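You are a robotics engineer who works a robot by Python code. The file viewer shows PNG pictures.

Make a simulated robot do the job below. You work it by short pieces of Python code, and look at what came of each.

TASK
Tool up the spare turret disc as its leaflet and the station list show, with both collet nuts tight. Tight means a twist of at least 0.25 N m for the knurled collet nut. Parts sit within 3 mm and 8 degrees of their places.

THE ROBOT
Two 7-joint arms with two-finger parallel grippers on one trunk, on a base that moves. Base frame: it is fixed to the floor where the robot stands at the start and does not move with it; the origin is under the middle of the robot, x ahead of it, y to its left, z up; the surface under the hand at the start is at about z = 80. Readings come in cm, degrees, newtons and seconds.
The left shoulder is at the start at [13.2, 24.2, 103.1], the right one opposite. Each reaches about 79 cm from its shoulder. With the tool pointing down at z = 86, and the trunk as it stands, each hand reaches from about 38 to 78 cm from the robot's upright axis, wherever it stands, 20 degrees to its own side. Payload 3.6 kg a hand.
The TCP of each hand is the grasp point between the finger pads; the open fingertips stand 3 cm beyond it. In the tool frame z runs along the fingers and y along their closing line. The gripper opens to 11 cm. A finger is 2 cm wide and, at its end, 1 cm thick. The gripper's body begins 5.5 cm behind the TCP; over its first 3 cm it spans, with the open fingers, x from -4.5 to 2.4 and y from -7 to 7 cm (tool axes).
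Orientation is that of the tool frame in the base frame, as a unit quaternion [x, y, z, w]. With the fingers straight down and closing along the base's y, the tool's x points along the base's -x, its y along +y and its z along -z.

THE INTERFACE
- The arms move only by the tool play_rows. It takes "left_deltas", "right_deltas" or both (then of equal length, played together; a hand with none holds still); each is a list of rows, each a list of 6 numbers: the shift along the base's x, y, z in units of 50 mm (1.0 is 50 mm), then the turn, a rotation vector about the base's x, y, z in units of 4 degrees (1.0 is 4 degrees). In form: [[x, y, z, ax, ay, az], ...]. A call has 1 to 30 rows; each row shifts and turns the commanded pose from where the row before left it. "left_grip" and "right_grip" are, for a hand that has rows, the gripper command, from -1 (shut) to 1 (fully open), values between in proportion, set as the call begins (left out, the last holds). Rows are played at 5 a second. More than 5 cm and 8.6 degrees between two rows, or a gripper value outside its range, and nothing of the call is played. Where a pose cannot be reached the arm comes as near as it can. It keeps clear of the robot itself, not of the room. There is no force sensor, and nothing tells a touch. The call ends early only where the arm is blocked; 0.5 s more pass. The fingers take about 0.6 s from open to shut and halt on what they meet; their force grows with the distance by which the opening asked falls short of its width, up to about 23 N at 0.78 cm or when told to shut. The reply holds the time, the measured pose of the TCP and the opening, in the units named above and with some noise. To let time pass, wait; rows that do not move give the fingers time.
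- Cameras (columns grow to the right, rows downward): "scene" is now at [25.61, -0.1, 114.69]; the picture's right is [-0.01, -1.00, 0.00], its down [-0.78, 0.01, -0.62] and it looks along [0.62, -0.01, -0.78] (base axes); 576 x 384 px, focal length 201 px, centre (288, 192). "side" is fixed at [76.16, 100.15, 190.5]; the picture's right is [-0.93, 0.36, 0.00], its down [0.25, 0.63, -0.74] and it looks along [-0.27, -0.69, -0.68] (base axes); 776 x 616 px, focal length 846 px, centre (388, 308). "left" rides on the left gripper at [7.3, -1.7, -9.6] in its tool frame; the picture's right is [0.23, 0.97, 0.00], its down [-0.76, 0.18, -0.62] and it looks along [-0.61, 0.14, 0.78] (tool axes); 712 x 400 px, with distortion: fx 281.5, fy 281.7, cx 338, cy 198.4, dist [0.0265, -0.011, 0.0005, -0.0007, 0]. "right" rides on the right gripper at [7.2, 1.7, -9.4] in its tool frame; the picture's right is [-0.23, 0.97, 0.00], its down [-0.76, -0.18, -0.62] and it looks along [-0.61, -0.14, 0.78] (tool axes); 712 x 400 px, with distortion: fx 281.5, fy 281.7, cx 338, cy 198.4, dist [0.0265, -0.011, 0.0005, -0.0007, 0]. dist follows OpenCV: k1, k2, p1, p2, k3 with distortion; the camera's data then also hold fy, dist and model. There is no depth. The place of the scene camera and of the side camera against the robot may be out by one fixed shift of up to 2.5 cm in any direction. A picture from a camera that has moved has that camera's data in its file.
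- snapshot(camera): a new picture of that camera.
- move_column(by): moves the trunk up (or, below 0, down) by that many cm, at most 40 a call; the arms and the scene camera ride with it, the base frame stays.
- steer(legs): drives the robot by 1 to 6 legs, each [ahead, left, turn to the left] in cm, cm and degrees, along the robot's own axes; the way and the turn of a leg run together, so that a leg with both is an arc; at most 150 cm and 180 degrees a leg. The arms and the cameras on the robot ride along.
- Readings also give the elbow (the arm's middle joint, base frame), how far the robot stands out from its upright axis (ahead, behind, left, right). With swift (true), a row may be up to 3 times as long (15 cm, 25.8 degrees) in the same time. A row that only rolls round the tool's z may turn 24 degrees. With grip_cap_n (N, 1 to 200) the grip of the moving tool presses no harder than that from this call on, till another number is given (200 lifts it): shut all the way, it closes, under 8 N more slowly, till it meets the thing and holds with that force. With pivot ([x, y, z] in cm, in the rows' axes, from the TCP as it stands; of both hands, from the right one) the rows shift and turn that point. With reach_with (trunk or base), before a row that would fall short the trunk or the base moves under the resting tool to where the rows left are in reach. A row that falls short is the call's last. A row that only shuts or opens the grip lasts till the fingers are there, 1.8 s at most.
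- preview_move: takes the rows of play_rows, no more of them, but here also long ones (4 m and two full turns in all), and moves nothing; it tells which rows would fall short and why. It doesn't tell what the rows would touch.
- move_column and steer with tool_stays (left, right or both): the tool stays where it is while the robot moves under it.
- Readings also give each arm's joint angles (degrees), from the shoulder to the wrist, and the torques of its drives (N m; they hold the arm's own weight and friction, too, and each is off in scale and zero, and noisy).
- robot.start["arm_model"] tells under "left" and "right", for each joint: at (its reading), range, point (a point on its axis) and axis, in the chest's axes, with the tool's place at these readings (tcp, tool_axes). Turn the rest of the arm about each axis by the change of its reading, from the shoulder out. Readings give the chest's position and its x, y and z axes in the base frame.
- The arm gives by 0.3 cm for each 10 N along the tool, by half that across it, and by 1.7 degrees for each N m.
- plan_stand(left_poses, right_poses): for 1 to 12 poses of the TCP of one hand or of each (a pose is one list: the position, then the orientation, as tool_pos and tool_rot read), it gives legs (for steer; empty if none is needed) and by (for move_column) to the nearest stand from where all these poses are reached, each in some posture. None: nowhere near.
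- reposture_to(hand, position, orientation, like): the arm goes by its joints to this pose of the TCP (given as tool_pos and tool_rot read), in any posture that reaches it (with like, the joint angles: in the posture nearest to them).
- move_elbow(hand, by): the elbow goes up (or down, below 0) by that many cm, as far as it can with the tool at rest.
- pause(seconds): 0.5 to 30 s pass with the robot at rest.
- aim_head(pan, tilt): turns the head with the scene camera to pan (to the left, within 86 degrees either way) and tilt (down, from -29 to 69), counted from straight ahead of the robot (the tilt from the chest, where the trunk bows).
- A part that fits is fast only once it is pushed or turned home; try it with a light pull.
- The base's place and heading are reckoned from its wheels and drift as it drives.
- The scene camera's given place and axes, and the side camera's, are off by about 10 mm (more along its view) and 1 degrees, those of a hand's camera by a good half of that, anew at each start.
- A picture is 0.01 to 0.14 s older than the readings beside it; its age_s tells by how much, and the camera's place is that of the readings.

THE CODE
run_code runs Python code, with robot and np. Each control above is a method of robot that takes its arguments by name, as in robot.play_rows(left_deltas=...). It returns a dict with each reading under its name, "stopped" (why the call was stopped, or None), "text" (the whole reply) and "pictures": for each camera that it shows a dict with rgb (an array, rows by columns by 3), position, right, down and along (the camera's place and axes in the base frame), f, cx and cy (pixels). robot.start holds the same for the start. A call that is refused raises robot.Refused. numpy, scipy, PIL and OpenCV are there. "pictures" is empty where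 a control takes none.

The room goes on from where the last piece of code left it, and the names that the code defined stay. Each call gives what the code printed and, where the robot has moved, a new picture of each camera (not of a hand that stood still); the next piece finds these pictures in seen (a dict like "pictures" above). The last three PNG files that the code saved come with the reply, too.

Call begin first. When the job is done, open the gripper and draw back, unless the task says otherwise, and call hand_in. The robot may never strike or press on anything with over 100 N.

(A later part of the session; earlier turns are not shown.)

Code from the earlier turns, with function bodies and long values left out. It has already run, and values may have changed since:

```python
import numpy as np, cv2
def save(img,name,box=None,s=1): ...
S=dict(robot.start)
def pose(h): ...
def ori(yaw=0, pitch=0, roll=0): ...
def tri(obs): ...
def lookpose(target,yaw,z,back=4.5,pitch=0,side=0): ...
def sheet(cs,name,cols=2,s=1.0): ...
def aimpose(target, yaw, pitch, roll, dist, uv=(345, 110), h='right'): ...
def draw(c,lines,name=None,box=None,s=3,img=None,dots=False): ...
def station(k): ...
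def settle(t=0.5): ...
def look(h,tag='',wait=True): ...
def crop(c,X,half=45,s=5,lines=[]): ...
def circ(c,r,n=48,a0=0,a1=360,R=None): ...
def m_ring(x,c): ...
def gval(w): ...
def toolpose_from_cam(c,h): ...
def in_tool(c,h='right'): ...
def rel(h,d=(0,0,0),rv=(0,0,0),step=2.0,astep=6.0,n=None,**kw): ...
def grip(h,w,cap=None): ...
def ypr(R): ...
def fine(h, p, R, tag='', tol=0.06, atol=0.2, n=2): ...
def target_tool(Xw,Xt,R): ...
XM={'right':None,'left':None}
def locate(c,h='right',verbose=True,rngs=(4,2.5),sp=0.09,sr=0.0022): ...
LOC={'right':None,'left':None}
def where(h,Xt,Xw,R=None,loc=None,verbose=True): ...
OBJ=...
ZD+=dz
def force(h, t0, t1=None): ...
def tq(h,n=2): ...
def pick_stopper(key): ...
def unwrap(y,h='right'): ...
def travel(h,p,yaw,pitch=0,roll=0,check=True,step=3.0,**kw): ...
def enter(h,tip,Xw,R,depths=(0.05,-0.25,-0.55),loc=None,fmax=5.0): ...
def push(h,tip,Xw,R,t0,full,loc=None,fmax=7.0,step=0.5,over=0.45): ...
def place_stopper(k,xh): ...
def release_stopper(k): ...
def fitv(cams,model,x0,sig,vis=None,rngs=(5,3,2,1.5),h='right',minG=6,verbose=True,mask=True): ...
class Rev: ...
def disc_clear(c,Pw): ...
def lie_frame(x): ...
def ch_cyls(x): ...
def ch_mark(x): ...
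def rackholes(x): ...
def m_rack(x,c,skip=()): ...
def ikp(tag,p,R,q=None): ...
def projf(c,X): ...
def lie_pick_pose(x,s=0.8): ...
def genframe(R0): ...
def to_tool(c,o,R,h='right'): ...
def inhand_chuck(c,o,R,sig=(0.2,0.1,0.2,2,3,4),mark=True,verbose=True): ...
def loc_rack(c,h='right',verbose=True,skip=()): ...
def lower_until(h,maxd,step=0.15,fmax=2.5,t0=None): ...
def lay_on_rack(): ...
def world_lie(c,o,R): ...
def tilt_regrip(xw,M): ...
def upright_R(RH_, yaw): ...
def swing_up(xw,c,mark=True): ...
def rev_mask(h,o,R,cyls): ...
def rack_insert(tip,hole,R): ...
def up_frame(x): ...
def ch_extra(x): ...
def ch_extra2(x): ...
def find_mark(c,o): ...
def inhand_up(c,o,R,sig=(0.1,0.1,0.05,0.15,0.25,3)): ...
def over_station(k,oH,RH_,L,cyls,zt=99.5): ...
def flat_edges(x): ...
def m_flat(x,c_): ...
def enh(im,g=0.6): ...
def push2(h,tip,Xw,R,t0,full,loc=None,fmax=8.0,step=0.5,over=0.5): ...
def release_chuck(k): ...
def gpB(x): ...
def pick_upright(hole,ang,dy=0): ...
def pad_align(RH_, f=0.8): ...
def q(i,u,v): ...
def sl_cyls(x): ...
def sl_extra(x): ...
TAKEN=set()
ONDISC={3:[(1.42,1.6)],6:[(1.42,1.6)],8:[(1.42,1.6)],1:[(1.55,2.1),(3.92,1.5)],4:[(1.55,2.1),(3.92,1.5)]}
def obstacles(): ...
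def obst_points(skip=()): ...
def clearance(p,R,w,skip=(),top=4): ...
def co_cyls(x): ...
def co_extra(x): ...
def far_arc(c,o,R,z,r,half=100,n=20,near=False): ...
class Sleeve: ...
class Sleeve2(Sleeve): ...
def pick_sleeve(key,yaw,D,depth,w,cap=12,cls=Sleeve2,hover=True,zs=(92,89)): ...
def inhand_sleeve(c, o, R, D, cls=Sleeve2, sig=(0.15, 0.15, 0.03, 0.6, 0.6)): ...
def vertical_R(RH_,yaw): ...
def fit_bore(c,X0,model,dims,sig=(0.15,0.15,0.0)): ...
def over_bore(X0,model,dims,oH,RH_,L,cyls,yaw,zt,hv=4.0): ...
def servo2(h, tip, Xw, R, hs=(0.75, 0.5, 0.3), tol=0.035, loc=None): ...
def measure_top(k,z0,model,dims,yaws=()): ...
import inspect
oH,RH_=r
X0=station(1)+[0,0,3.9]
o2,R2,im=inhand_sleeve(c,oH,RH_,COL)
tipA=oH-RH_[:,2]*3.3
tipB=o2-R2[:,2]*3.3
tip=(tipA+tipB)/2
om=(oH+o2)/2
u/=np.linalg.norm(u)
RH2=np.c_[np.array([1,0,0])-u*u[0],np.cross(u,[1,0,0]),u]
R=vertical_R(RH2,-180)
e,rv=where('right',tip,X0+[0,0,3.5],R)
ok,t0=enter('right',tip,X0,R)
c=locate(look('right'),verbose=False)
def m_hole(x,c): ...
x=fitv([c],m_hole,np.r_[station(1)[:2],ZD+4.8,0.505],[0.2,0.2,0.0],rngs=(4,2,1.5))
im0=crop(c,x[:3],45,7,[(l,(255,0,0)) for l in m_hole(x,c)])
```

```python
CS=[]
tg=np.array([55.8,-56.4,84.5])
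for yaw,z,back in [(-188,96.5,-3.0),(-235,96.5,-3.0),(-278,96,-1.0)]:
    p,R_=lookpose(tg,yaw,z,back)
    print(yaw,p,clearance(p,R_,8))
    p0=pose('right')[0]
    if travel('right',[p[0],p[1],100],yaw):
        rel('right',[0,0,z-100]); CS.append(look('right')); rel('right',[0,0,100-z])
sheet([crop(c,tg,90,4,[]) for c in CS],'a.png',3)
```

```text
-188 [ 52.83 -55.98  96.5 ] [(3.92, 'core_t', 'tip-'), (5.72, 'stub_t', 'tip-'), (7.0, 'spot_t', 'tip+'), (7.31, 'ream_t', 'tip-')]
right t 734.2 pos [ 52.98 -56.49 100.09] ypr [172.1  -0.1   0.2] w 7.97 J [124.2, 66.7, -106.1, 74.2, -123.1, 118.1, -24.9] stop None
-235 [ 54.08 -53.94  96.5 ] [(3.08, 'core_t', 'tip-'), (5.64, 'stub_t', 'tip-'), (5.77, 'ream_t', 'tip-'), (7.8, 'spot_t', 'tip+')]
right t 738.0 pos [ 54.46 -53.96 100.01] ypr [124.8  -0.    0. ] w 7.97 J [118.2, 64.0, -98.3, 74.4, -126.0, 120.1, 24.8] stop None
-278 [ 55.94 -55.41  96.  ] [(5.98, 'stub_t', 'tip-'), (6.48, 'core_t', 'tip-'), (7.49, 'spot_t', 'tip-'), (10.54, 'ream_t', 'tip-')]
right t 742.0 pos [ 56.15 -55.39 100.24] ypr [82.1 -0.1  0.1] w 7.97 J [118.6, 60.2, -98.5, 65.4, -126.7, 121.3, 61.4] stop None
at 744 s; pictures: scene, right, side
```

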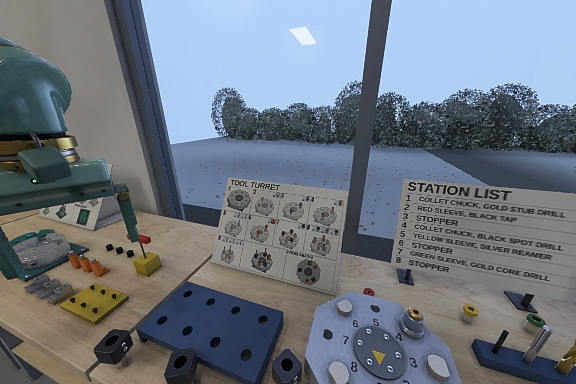

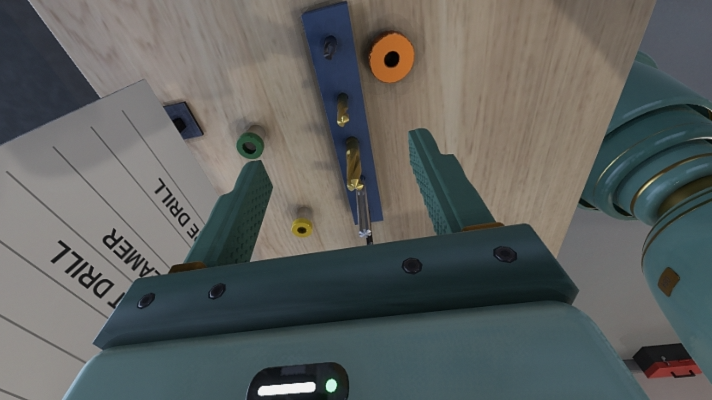

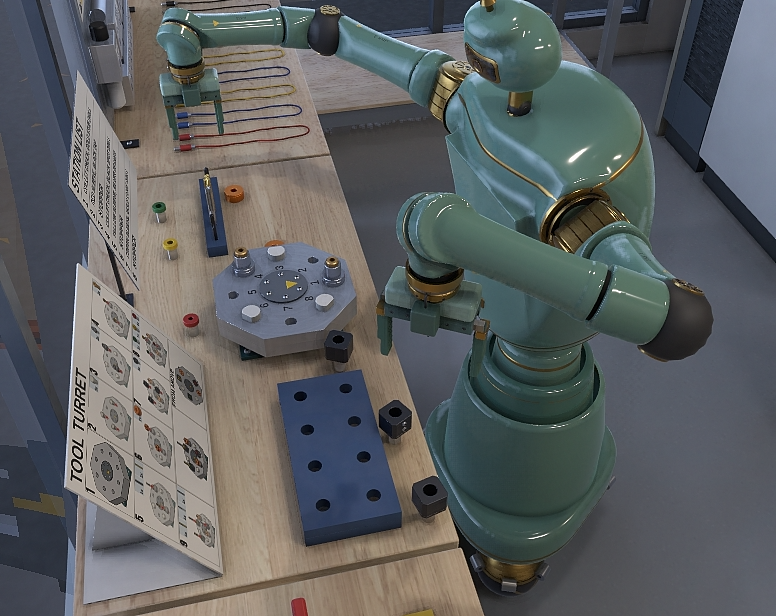

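```python
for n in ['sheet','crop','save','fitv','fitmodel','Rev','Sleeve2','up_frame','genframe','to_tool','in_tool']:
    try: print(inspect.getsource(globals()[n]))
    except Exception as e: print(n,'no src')
print(len(CS))
for i,c in enumerate(CS): save(enh(crop(c,tg,75,6,[])) if False else crop(c,tg,75,6,[]),'v%d.png'%i)
```

```text
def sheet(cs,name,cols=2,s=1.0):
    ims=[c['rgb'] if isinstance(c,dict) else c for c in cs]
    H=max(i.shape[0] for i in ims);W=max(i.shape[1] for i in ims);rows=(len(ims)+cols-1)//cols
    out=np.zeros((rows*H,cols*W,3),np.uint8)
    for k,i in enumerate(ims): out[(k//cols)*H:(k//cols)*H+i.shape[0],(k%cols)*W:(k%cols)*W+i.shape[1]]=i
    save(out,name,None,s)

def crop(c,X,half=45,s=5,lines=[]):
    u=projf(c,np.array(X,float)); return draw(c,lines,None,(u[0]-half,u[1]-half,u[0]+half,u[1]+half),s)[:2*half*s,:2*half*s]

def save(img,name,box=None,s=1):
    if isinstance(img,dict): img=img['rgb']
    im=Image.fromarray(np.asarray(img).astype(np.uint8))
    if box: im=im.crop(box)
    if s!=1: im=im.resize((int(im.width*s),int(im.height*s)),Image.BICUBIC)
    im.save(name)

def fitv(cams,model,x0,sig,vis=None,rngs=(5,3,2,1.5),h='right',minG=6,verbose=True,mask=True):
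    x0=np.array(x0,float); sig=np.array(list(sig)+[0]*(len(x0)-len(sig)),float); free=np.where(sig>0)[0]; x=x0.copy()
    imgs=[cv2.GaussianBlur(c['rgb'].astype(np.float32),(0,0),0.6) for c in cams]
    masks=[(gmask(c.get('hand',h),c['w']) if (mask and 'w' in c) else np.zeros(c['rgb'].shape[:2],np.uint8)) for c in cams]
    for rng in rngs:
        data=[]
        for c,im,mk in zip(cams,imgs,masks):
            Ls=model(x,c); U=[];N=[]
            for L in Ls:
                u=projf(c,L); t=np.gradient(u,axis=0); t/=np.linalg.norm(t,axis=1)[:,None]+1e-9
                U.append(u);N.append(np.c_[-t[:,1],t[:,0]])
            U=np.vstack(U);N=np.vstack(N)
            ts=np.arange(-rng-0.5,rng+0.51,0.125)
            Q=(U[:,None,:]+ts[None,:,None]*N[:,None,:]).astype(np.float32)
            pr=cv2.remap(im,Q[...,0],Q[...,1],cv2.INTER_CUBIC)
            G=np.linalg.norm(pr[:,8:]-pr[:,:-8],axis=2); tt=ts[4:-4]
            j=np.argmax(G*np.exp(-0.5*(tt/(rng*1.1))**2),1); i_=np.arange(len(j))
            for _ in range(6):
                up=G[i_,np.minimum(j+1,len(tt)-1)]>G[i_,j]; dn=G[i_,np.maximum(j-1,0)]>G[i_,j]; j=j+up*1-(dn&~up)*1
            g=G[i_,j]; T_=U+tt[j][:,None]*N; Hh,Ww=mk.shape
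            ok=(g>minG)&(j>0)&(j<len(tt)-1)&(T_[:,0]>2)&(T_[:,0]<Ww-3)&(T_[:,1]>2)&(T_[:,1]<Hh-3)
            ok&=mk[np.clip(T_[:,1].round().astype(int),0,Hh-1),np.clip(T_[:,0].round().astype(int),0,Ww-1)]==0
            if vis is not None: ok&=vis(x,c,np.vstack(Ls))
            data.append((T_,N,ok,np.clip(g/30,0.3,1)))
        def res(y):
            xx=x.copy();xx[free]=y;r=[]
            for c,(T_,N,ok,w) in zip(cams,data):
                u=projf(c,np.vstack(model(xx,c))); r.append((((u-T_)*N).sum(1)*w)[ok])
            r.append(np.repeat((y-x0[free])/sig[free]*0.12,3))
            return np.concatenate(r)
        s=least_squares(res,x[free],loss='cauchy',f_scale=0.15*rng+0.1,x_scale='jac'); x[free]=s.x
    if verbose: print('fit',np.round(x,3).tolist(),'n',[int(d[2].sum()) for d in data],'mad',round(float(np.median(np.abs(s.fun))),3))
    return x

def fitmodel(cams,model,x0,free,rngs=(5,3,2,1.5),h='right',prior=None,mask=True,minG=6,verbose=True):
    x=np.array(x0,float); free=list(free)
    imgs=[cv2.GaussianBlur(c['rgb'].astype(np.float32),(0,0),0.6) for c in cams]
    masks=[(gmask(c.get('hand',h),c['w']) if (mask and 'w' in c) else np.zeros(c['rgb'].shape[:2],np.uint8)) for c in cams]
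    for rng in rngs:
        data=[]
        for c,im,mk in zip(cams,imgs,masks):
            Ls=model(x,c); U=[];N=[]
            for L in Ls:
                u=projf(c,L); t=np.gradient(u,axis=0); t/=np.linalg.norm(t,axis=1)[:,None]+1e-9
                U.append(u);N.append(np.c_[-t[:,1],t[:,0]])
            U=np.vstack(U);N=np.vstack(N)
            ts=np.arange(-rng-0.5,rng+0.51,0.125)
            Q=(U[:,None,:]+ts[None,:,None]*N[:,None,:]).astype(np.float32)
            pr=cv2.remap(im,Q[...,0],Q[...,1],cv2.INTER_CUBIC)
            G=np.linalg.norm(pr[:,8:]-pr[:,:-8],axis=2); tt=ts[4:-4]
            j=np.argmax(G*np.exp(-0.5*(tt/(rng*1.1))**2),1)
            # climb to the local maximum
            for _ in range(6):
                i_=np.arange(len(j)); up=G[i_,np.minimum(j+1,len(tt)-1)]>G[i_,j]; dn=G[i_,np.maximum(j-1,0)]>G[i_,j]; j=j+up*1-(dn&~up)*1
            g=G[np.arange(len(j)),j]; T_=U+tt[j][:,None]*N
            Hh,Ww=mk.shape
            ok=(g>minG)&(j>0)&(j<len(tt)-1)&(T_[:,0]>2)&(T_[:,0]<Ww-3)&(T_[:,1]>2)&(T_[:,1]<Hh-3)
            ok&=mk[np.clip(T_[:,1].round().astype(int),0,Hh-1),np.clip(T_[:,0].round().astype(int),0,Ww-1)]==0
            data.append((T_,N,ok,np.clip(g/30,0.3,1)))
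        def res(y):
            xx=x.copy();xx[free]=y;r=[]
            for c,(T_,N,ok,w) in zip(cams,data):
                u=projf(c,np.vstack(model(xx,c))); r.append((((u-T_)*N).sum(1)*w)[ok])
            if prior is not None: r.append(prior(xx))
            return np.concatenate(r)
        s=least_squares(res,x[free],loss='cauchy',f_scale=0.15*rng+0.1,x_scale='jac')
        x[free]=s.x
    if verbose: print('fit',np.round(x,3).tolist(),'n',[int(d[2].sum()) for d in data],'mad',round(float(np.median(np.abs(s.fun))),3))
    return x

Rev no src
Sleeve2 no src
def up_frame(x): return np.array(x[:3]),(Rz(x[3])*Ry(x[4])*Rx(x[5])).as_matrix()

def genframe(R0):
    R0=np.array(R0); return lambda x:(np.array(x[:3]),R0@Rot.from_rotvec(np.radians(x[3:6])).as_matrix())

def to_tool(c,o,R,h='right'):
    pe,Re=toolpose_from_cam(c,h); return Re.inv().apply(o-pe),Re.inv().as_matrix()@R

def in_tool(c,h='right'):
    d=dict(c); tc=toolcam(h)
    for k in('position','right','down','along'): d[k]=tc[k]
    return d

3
at 744 s; pictures: v0.png, v1.png, v2.png
```

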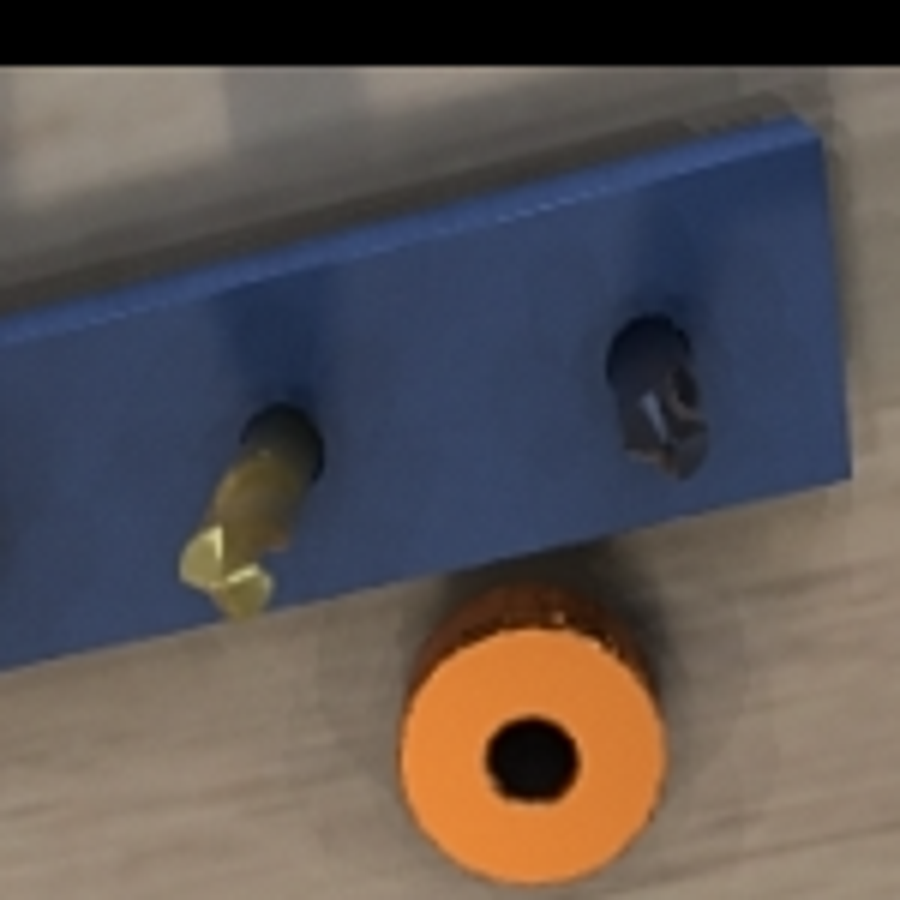

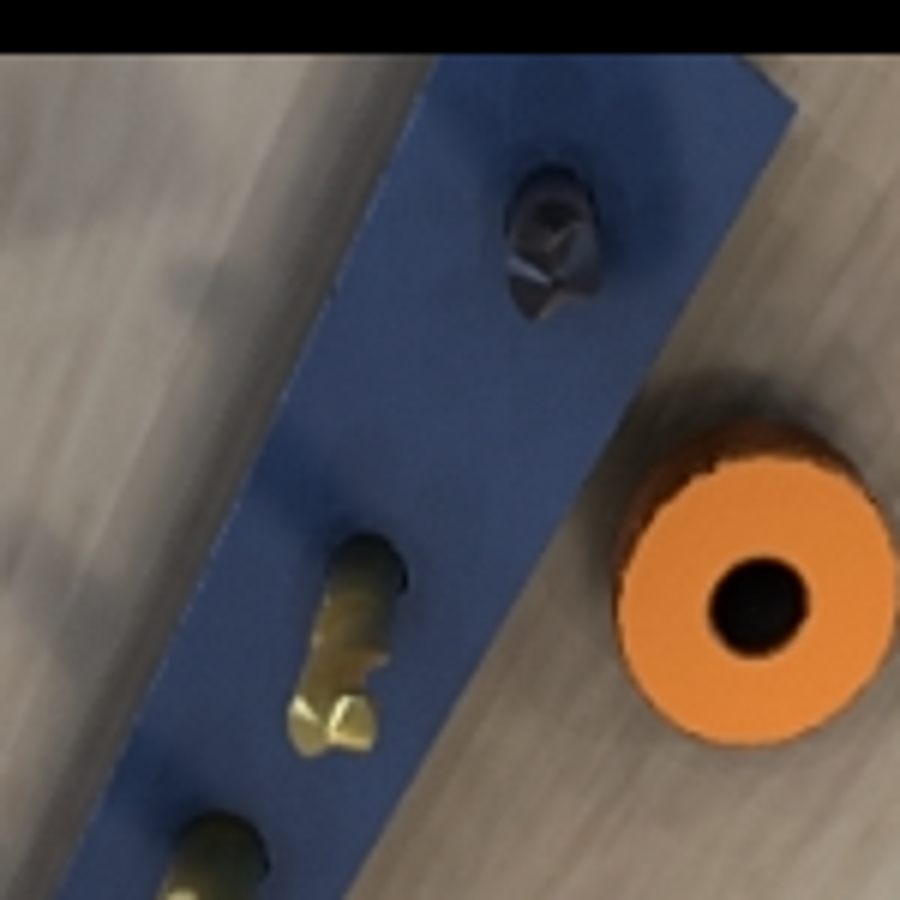

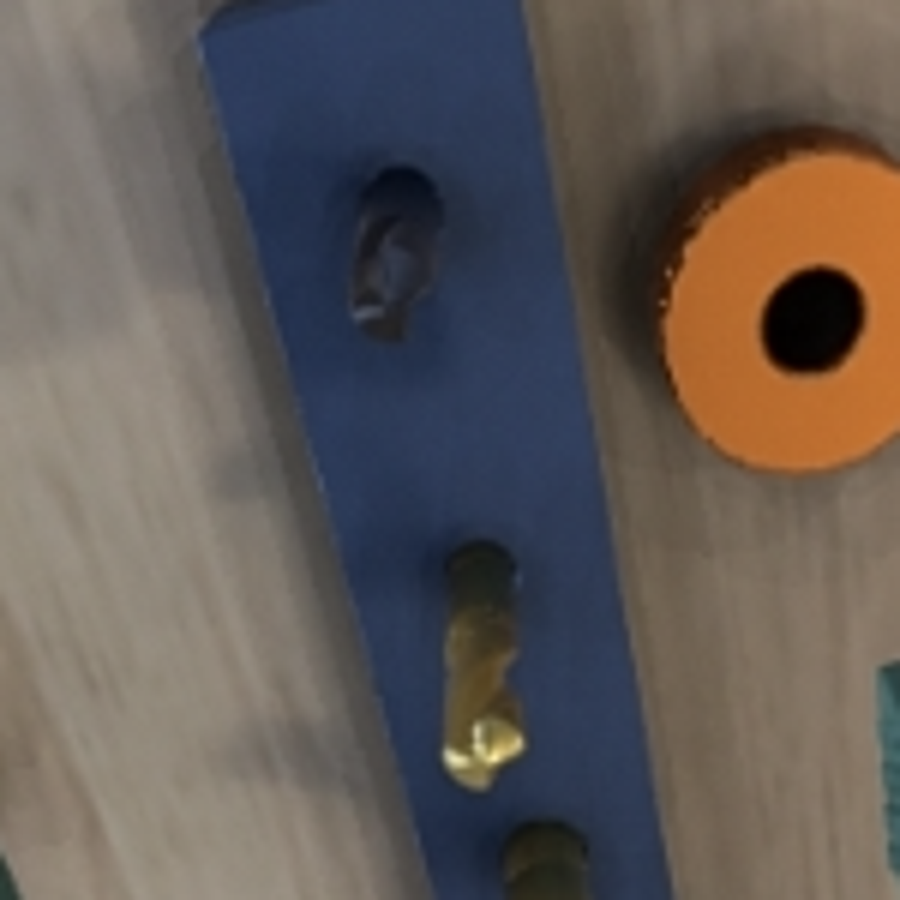

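```python
def uncrop(c,X,half,s,uv):
    u=projf(c,np.array(X,float)); 
    b=np.round([u[0]-half,u[1]-half]) if ROUND else np.floor([u[0]-half,u[1]-half])
    return b+(np.array(uv,float)+0.5)/s-0.5
```

```text
at 744 s; pictures: none, as the robot has not moved
```

```python
ROUND=True
T={}
for nm,uvs in {'spot':[(668,445),(553,284),(383,312)],'stub':[(222,582),(328,727),(482,752)]}.items():
    X,er=tri([(c,uncrop(c,tg,75,6,uv)) for c,uv in zip(CS,uvs)]); print(nm,X,er); T[nm]=X
def m_near(x,c,half=75):
    v=np.array(c['position'])[:2]-x[:2]; a=np.arctan2(v[1],v[0]); t=a+np.radians(np.linspace(-half,half,16))
    return [np.c_[x[0]+x[3]*np.cos(t),x[1]+x[3]*np.sin(t),np.full(16,x[2])]]
B={}
for nm in T:
    x=fitv(CS,m_near,np.r_[T[nm][:2],82.55,0.55],[0.3,0.3,0.1,0.1],rngs=(4,3,2,1.5),minG=3); B[nm]=x
xn=fitv(CS,m_ring,[50.77,-55.48,81.74,0.7,2.1],[0.3,0.3,0.3,0.2,0.2])
sheet([crop(c,tg,75,4,[(l,(255,0,0)) for b in B.values() for l in m_near(b,c,180)]+[(l,(255,0,0)) for l in m_ring(xn,c)]+[([t],(0,255,0)) for t in T.values()]) for c in CS],'b.png',3)
```

```text
spot [ 55.63 -58.94  87.28] [0.025838063417861244, 0.050382659681606774, 0.025692418755133884]
stub [ 56.27 -54.08  88.3 ] [0.04669938042108148, 0.014506872098112304, 0.03248909149039455]
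fit [55.59, -58.931, 82.853, 0.547] n [16, 16, 16] mad 0.108
fit [56.277, -54.097, 82.813, 0.527] n [16, 16, 16] mad 0.112
fit [50.887, -55.607, 82.185, 0.696, 2.0] n [80, 80, 80] mad 0.133
at 744 s; pictures: b.png
```

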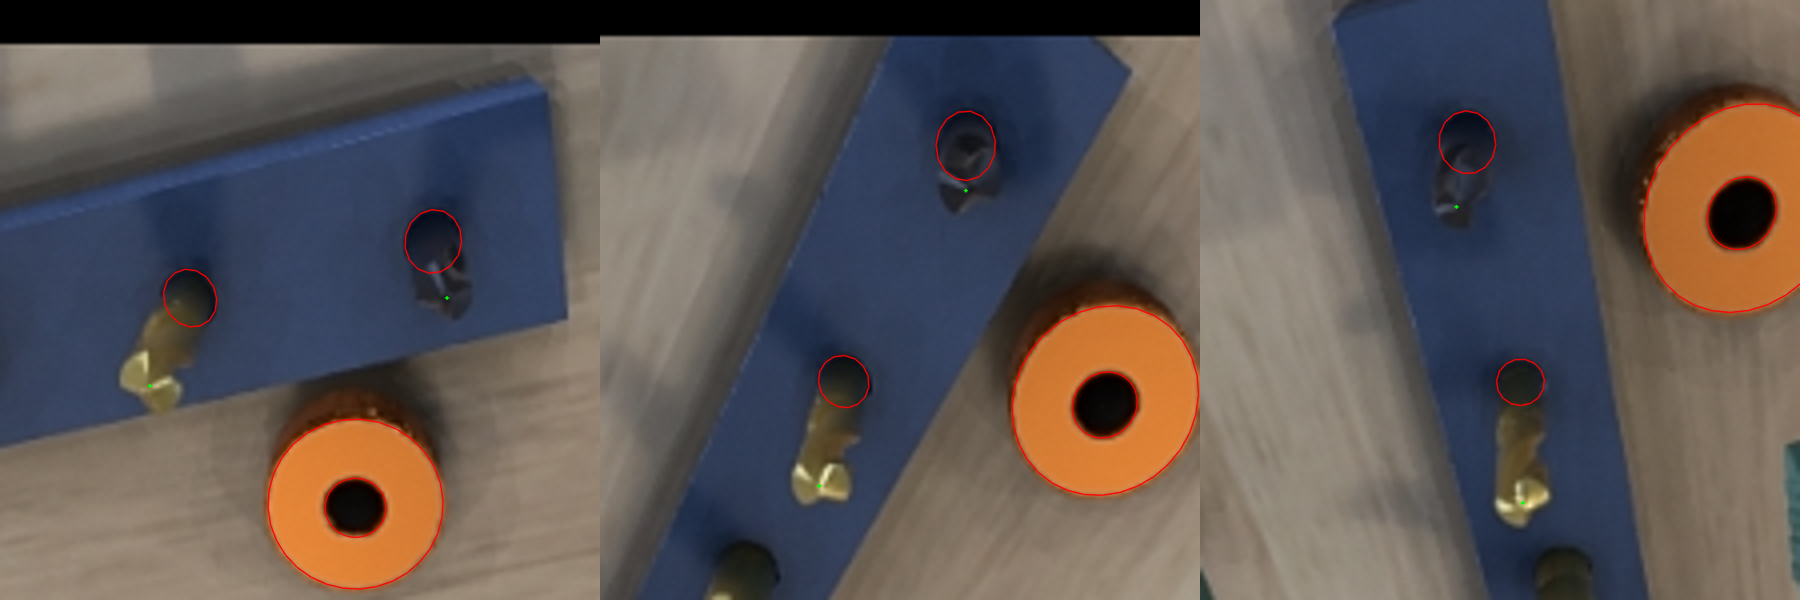

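```python
OBJ['spot_t'][:3]=T['spot']; OBJ['stub_t'][:3]=T['stub']; OBJ['nut2'][:3]=xn[:3]
def tool_approach(key,Xt,Xb,yaw,depth,w=3.0,rh=0.54):
    R=ori(yaw); zt=Xt[2]-depth+3; c0=(Xt[:2]+Xb[:2])/2
    print(clearance([c0[0],c0[1],zt],R,w,(key,)))
    if not travel('right',[c0[0],c0[1],max(100,zt+8)],yaw,grip=gval(w)): return
    c=fine('right',[c0[0],c0[1],zt+4],R,n=1); x=np.r_[Xb[:3],rh]
    for dz in (2.0,0.8,0):
        x=fitv([c],m_near,x,[0.2,0.2],rngs=(3,2,1.5),minG=3,verbose=False)
        pe,Re=toolpose_from_cam(c,'right'); rv=np.degrees((R*Re.inv()).as_rotvec())
        rel('right',np.r_[x[:2],zt+dz]-pe,rv if (dz>1 and np.linalg.norm(rv)>0.25) else (0,0,0),step=0.7); c=look('right')
    x=fitv([c],m_near,x,[0.2,0.2],rngs=(3,2,1.5),minG=3)
    top=Xt+np.r_[x[:2]-Xb[:2],0]
    print('hole in tool',to_tool(c,x[:3],np.eye(3))[0],'tip in tool',to_tool(c,top,np.eye(3))[0])
    im=crop(c,(top+x[:3])/2,50,8,[(l,(255,0,0)) for l in m_near(x,c,180)]+[([top],(0,255,0))])
    return c,x,top,im
c,xh,top,im=tool_approach('spot_t',T['spot'],B['spot'],-278,2.0)
save(im,'a.png')
```

```text
[(2.67, 'toolrack', 'tip+'), (3.14, 'nut2', 'tip+'), (3.68, 'stub_t', 'fing+'), (5.81, 'core_t', 'body')]
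right t 745.6 pos [ 55.52 -58.89 100.22] ypr [82.  -0.1 -0.2] w 4.47 J [118.9, 61.3, -99.0, 60.7, -127.4, 121.1, 55.9] stop None
fine [ 55.71 -59.    92.29] [81.86 -0.01 -0.05] err [-0.1   0.06 -0.01] [0.02 0.04 0.14]
fit [55.372, -59.082, 82.853, 0.54] n [16] mad 0.07
hole in tool [ 0.17 -0.07  5.37] tip in tool [ 0.18 -0.11  0.94]
at 752 s; pictures: scene, right, side, a.png
```

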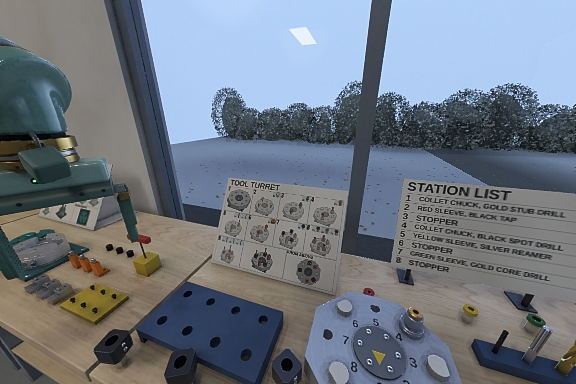

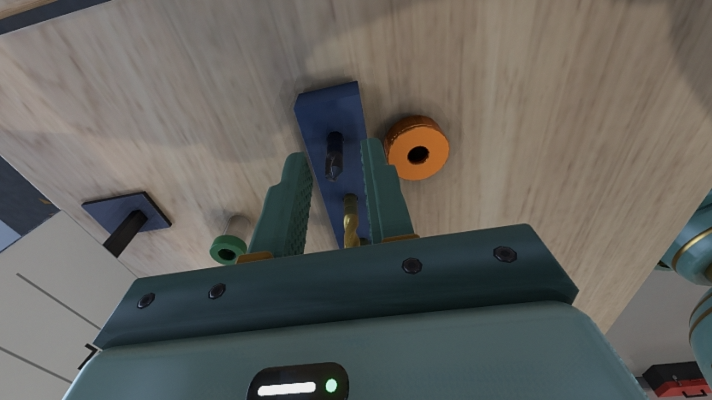

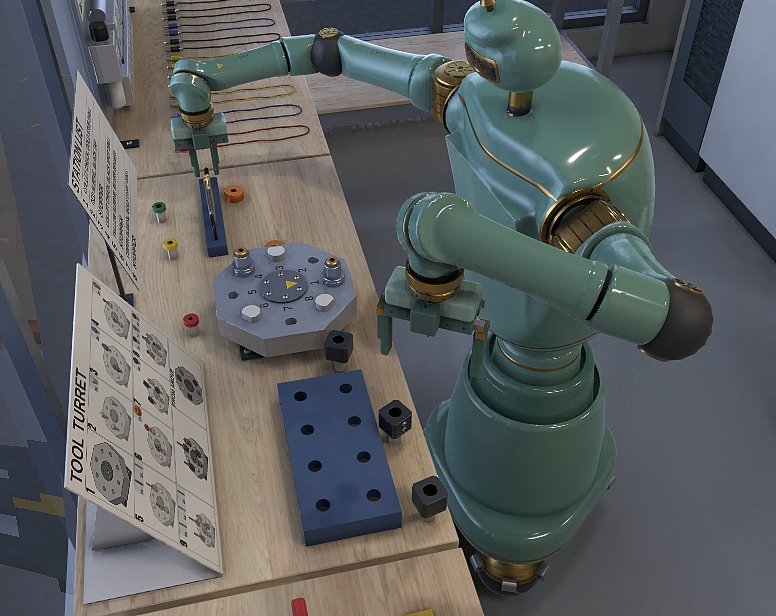

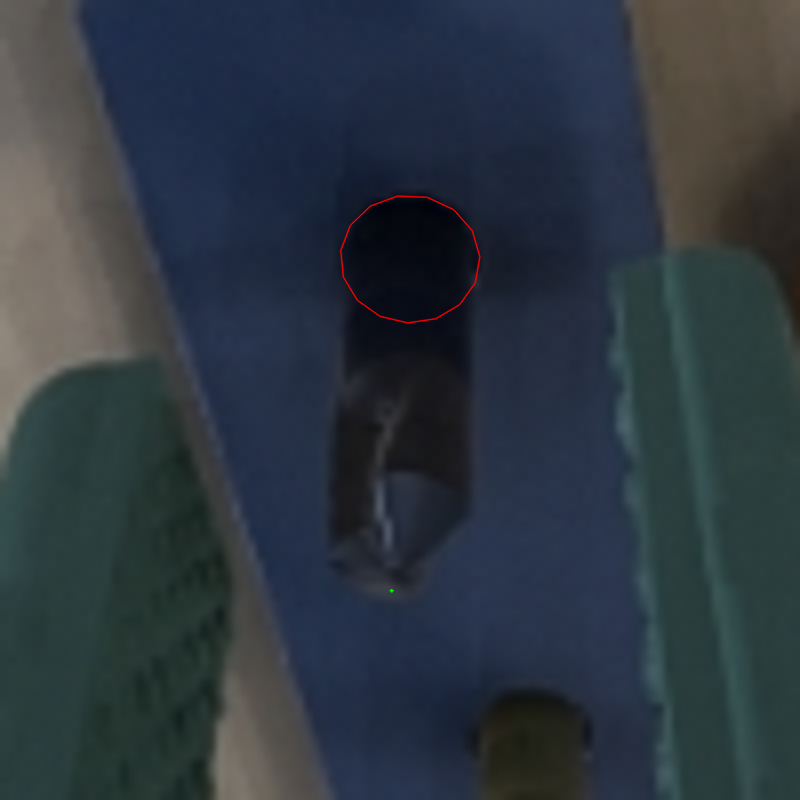

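```python
oh=to_tool(c,xh[:3],np.eye(3))[0]; Re=toolpose_from_cam(c,'right')[1]
rel('right',Re.apply([oh[0]*0.8,oh[1]*1.0,0])+[0,0,-0.15])
c=look('right'); xh=fitv([c],m_near,xh,[0.2,0.2],rngs=(3,2,1.5),minG=3); ohole,Rup=to_tool(c,xh[:3],np.eye(3)); print(ohole,Rup[:,2])
cpre=c; t0=tq('right')
print('w',grip('right',0,cap=15))
cg=look('right'); print(force('right',t0))
for i in range(3):
    rel('right',[0,0,1.1],step=0.4); settle(); print(force('right',t0),S['right_width'])
rel('right',[0,0,100.5-pose('right')[0][2]],step=1.5)
travel('right',[60,-57,100.5],-260)
c=look('right'); ct=in_tool(c)
sheet([crop(in_tool(k),[0,0,4],50,6,[]) for k in (cpre,cg,c)],'a.png',3)
```

```text
fit [55.505, -59.18, 82.853, 0.54] n [16] mad 0.07
[-0.01 -0.06  5.16] [ 0. -0. -1.]
w 0.88
[ 5.21 -0.88  0.21]
[-1.72 -0.36  0.22] 0.88
[ 0.27 -0.35 -0.14] 0.88
[-8.5   1.51  4.29] 0.88
right t 762.8 pos [ 60.11 -56.94 100.64] ypr [100.4   0.3   0.1] w 0.88 J [117.3, 49.3, -99.7, 43.8, -125.6, 120.8, 32.7] stop None
at 763 s; pictures: scene, right, side, a.png
```

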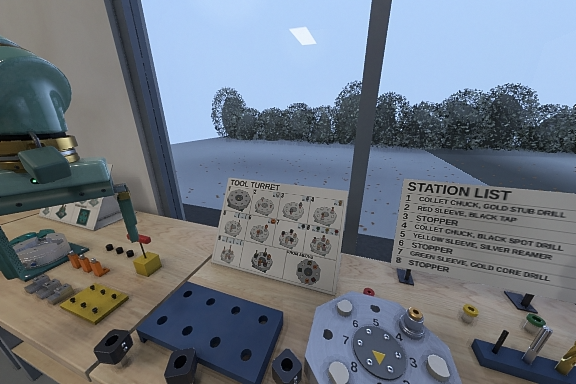

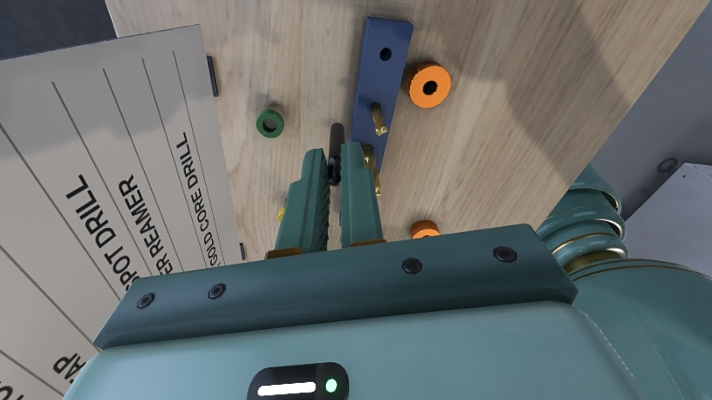

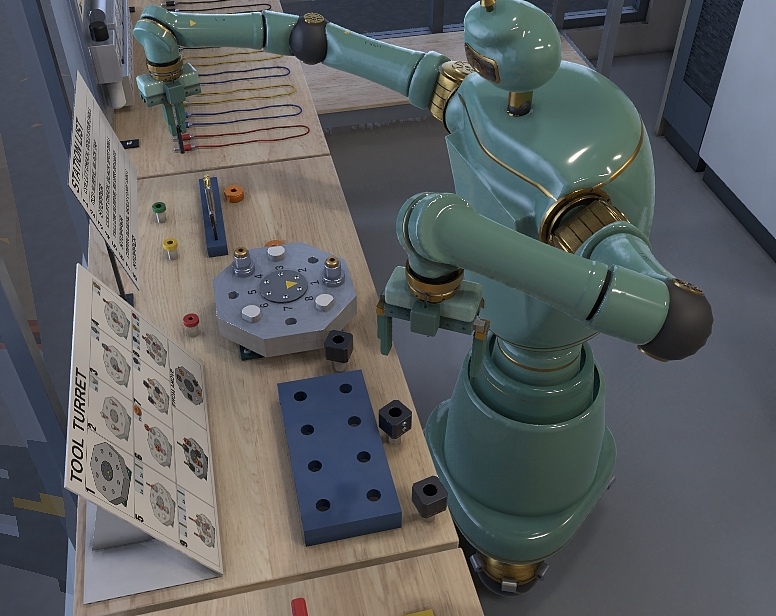

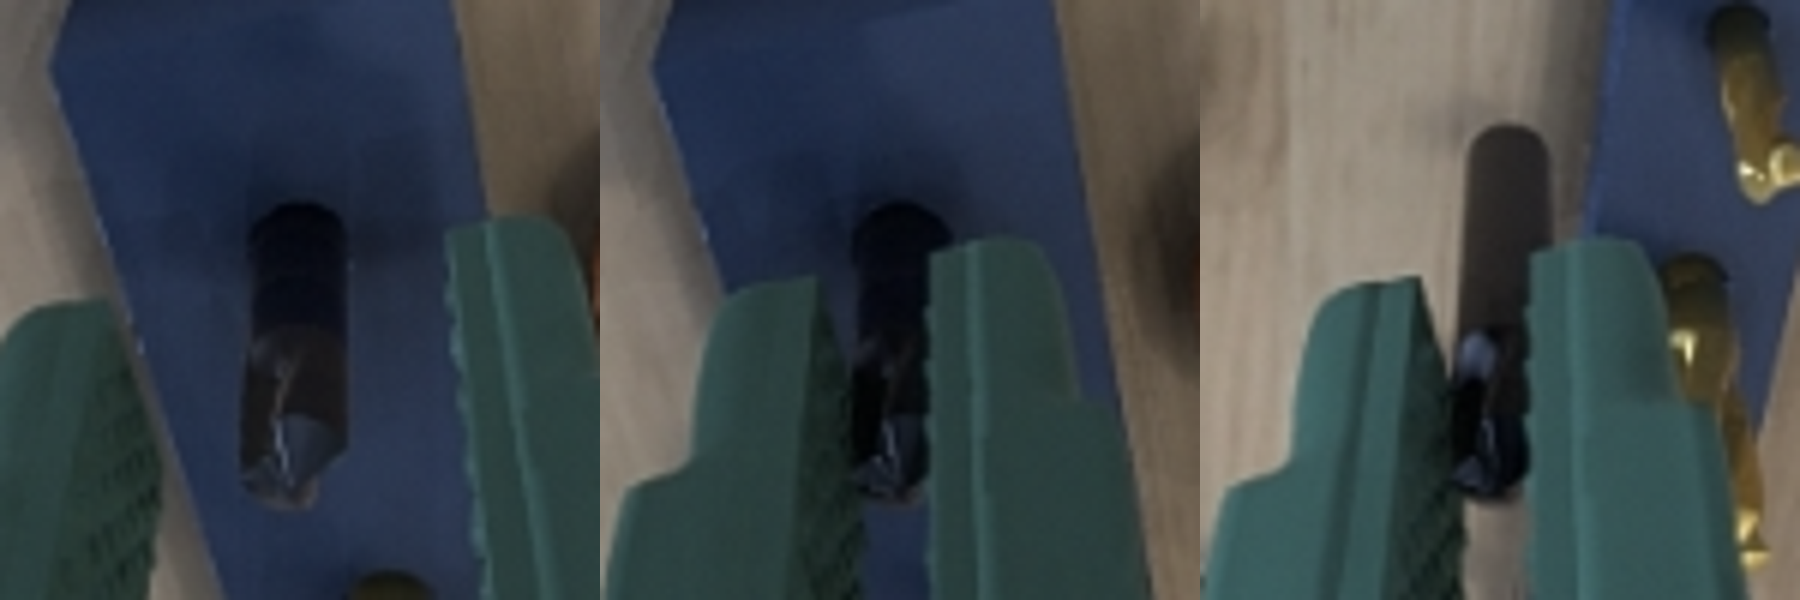

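```python
TAKEN.add('spot_t'); TAKEN.add('spot_b')
def m_shank(x,c):
    # x: bottom centre (3), slope dx/dz, dy/dz (tool frame, z toward the bottom), radius, visible length
    b=np.array(x[:3]); u=np.array([x[3],x[4],1.]); u/=np.linalg.norm(u); r=x[5]
    v=np.array(c['position'])-b; v=v-u*(v@u); d=np.linalg.norm(v); e1=v/d; e2=np.cross(u,e1); a=np.arccos(r/d)
    out=[]
    for sg in(1,-1):
        o=b+r*(np.cos(a)*e1+sg*np.sin(a)*e2); out.append(o-np.outer(np.linspace(0.35,x[6],14),u))
    t=np.radians(np.linspace(-62,62,14)); out.append(b+r*(np.outer(np.cos(t),e1)+np.outer(np.sin(t),e2)))
    return out
def vis_shank(x,c,P):
    # hide what lies behind the right finger
    u=projf(c,P); lim=projf(c,np.array([1.05,S['right_width']/2,3.0]))
    return ~((u[:,1]>lim[1]-3)&(u[:,0]>lim[0]-3))
def fit_shank(c,x0,sig,verbose=True,rngs=(4,3,2,1.5)):
    ct=in_tool(c); x=fitv([ct],m_shank,x0,sig,vis_shank,rngs=rngs,mask=False,verbose=verbose,minG=4)
    im=draw(ct,[(l,(255,0,0)) for l in m_shank(x,ct)],None,(295,105,385,195),7,dots=True)
    return x,im
xs,im=fit_shank(c,[0,-0.04,7.8,0,0,0.47,4.2],[0,0.3,1.0,0,0.05,0.1])
save(im,'a.png')
```

```text
fit [0.0, 0.017, 7.153, 0.0, 0.0, 0.466, 4.2] n [33] mad 0.036
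at 763 s; pictures: a.png
```

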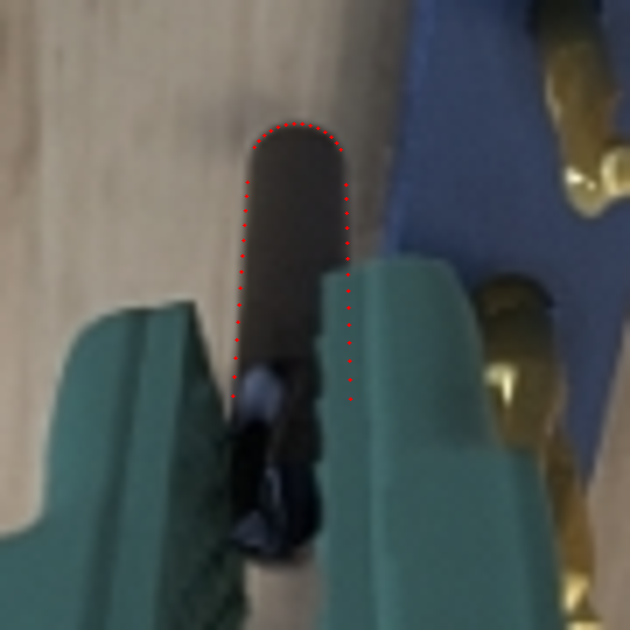

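```python
def shank_frame(x):
    u=-np.array([x[3],x[4],1.]); u/=np.linalg.norm(u); xa=np.array([1.,0,0])-u*u[0]; xa/=np.linalg.norm(xa)
    return np.array(x[:3]),np.c_[xa,np.cross(u,xa),u]
def over_hole(X0,rb,xs,yaw,zt,hv=3.5,usefit=0.5):
    b,RH_=shank_frame(xs); R=vertical_R(RH_,yaw); y_,p_,r_=ypr(R)
    XM['right']=rev_mask('right',b,RH_,[(0,b[2],xs[5]+0.05)])
    pp=target_tool(X0,b,R); pp[2]=zt
    p0=pose('right')[0]; rel('right',[0,0,zt-p0[2]],step=1.5)
    if not travel('right',pp,y_,p_,r_,step=2.5): return None
    e,rv=where('right',b,X0+[0,0,hv],R); rel('right',e,rv if np.linalg.norm(rv)>0.3 else (0,0,0),step=1.0)
    e,rv=where('right',b,X0+[0,0,hv],R); c=LOC['right']; x=fit_bore(c,X0,m_hole,[rb]); print('bore offset',x[:3]-X0)
    x2,im1=fit_shank(c,xs,[0.1,0.1,0,0,0.01],rngs=(2,1.5))
    im0=crop(c,X0,45,7,[(circ(X0,rb),(255,0,0))])
    return b,R,x[:3],e,x2,im0,im1
X4=np.array(OBJ['top4'][:3]); print(X4,X4-station(4))
print(clearance(X4+[0,0,4],ori(-70),1,()))
rel('right',[0,0,105-pose('right')[0][2]])
travel('right',[54,-45,105],-170)
b,R,Xb,e,x2,im0,im1=over_hole(X4,0.505,xs,-70,105)
sheet([im0,im1],'b.png')
```

```text
[ 56.15 -21.62  92.22] [0.03 0.02 4.79]
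[(1.0, 'st4_2', 'tip+'), (1.87, 'st4_1', 'tip+'), (4.24, 'st4_0', 'tip+'), (5.79, 'disc', 'tip+')]
right t 767.3 pos [ 54.22 -44.91 105.11] ypr [-169.7   -0.    -0.1] w 0.88 J [133.6, 57.0, -109.4, 83.2, -116.5, 121.7, -27.4] stop None
right t 771.2 pos [ 56.08 -21.76 104.89] ypr [-70.   -0.4   0.1] w 0.88 J [129.0, 29.9, -104.4, 83.4, -104.0, 111.5, -95.0] stop None
  need [0.015, 0.041, -2.044] rot [-0.38 -0.03  0.18] tq [17.02, -0.2, 9.52, -1.73, 0.01, 0.0, 0.05]
  need [-0.142, 0.206, -0.01] rot [0.05 0.03 0.17] tq [17.47, -0.8, 9.69, -1.93, -0.09, -0.03, 0.02]
fit [56.144, -21.597, 92.22, 0.505] n [48] mad 0.027
bore offset [-0.01  0.03  0.  ]
fit [-0.003, 0.02, 7.153, 0.0, -0.002, 0.466, 4.2] n [33] mad 0.037
at 773 s; pictures: scene, right, side, b.png
```

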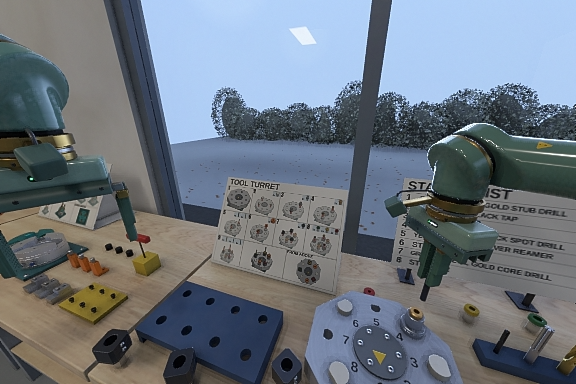

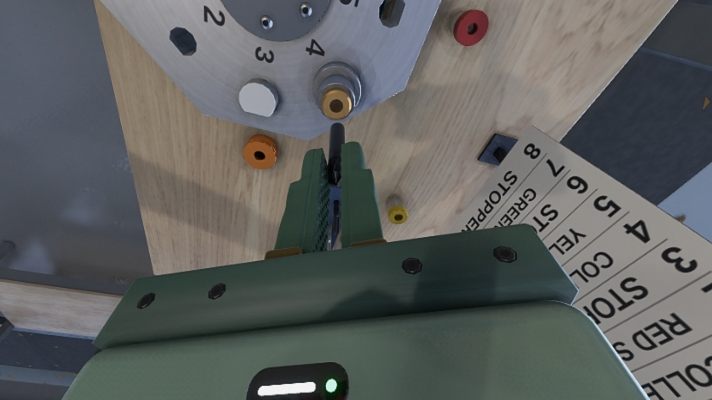

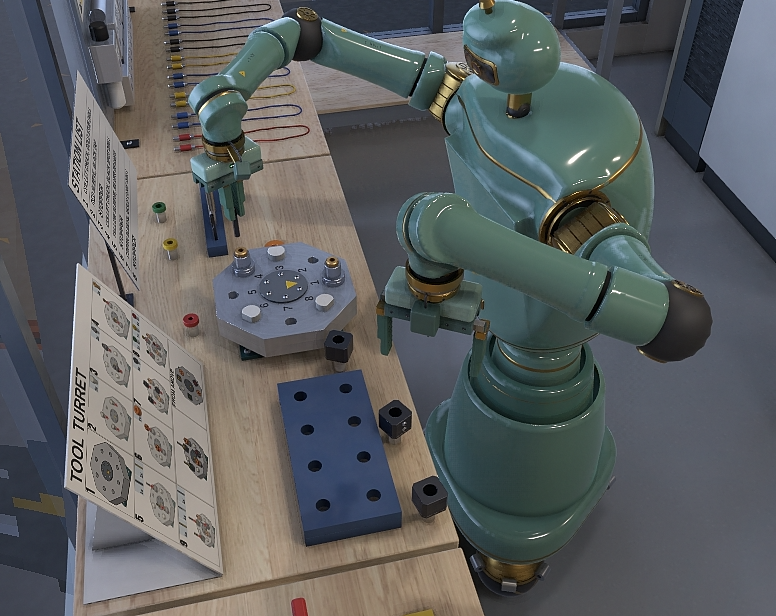

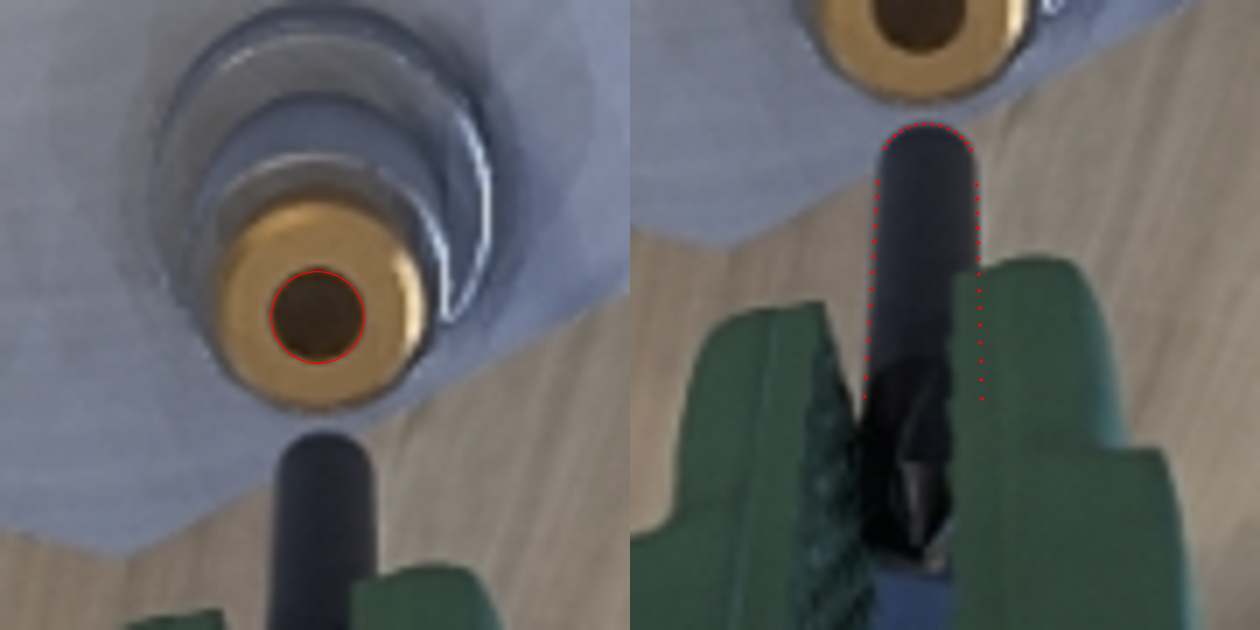

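```python
rel('right',e+(Xb-X4)+[0,0,1.3-3.5],step=1.0)
servo2('right',b,Xb,R,hs=(0.85,0.6,0.4))
c=LOC['right']; im0=crop(c,Xb,35,9,[(circ(Xb,0.505),(255,0,0)),(circ(Xb-[0,0,0.15],1.16),(255,0,0))])
ok,t0=enter('right',b,Xb,R,depths=(0.2,-0.05,-0.3,-0.55),fmax=4.0)
c=LOC['right']; im1=crop(c,Xb,35,9,[(circ(Xb-[0,0,0.15],1.16),(255,0,0))])
sheet([im0,im1],'a.png')
```

```text
need [0.081, -0.089, -1.266] rot [ 0.07 -0.01  0.2 ] tq [17.26, -0.45, 9.91, -1.99, -0.04, -0.03, 0.01]
  need [0.007, -0.09, -0.866] rot [0.12 0.03 0.17] tq [17.52, -0.46, 9.98, -1.68, -0.06, -0.01, 0.05]
  need [0.037, -0.073, -0.594] rot [ 0.1  -0.02  0.2 ] tq [17.47, -0.39, 9.92, -1.77, -0.02, 0.02, 0.01]
  need [-0.017, -0.046, -0.574] rot [-0.01  0.03  0.18] tq [15.61, 0.09, 8.2, -1.53, -0.16, -0.05, 0.0]
  need [-0.054, -0.009, -0.563] rot [-0.06  0.04  0.19] tq [14.78, -0.71, 7.45, -1.29, -0.22, -0.08, 0.04]
  need [-0.054, -0.007, -0.564] rot [-0.04  0.06  0.2 ] tq [14.25, -0.36, 7.26, -1.39, -0.22, -0.12, 0.02]
  need [-0.039, -0.003, -0.559] rot [0.05 0.26 0.2 ] tq [13.7, -1.91, 6.02, -0.49, 0.02, 0.11, 0.06]
  need [0.019, 0.012, -0.571] rot [0.03 0.51 0.09] tq [12.2, -0.43, 5.63, -0.5, 0.18, 0.37, 0.01]
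  depth -0.4 lat [0.023, -0.049] F [-0.5  0.4  4.6] rot [0.03 0.46 0.14]
BLOCKED?
at 784 s; pictures: scene, right, side, a.png
```

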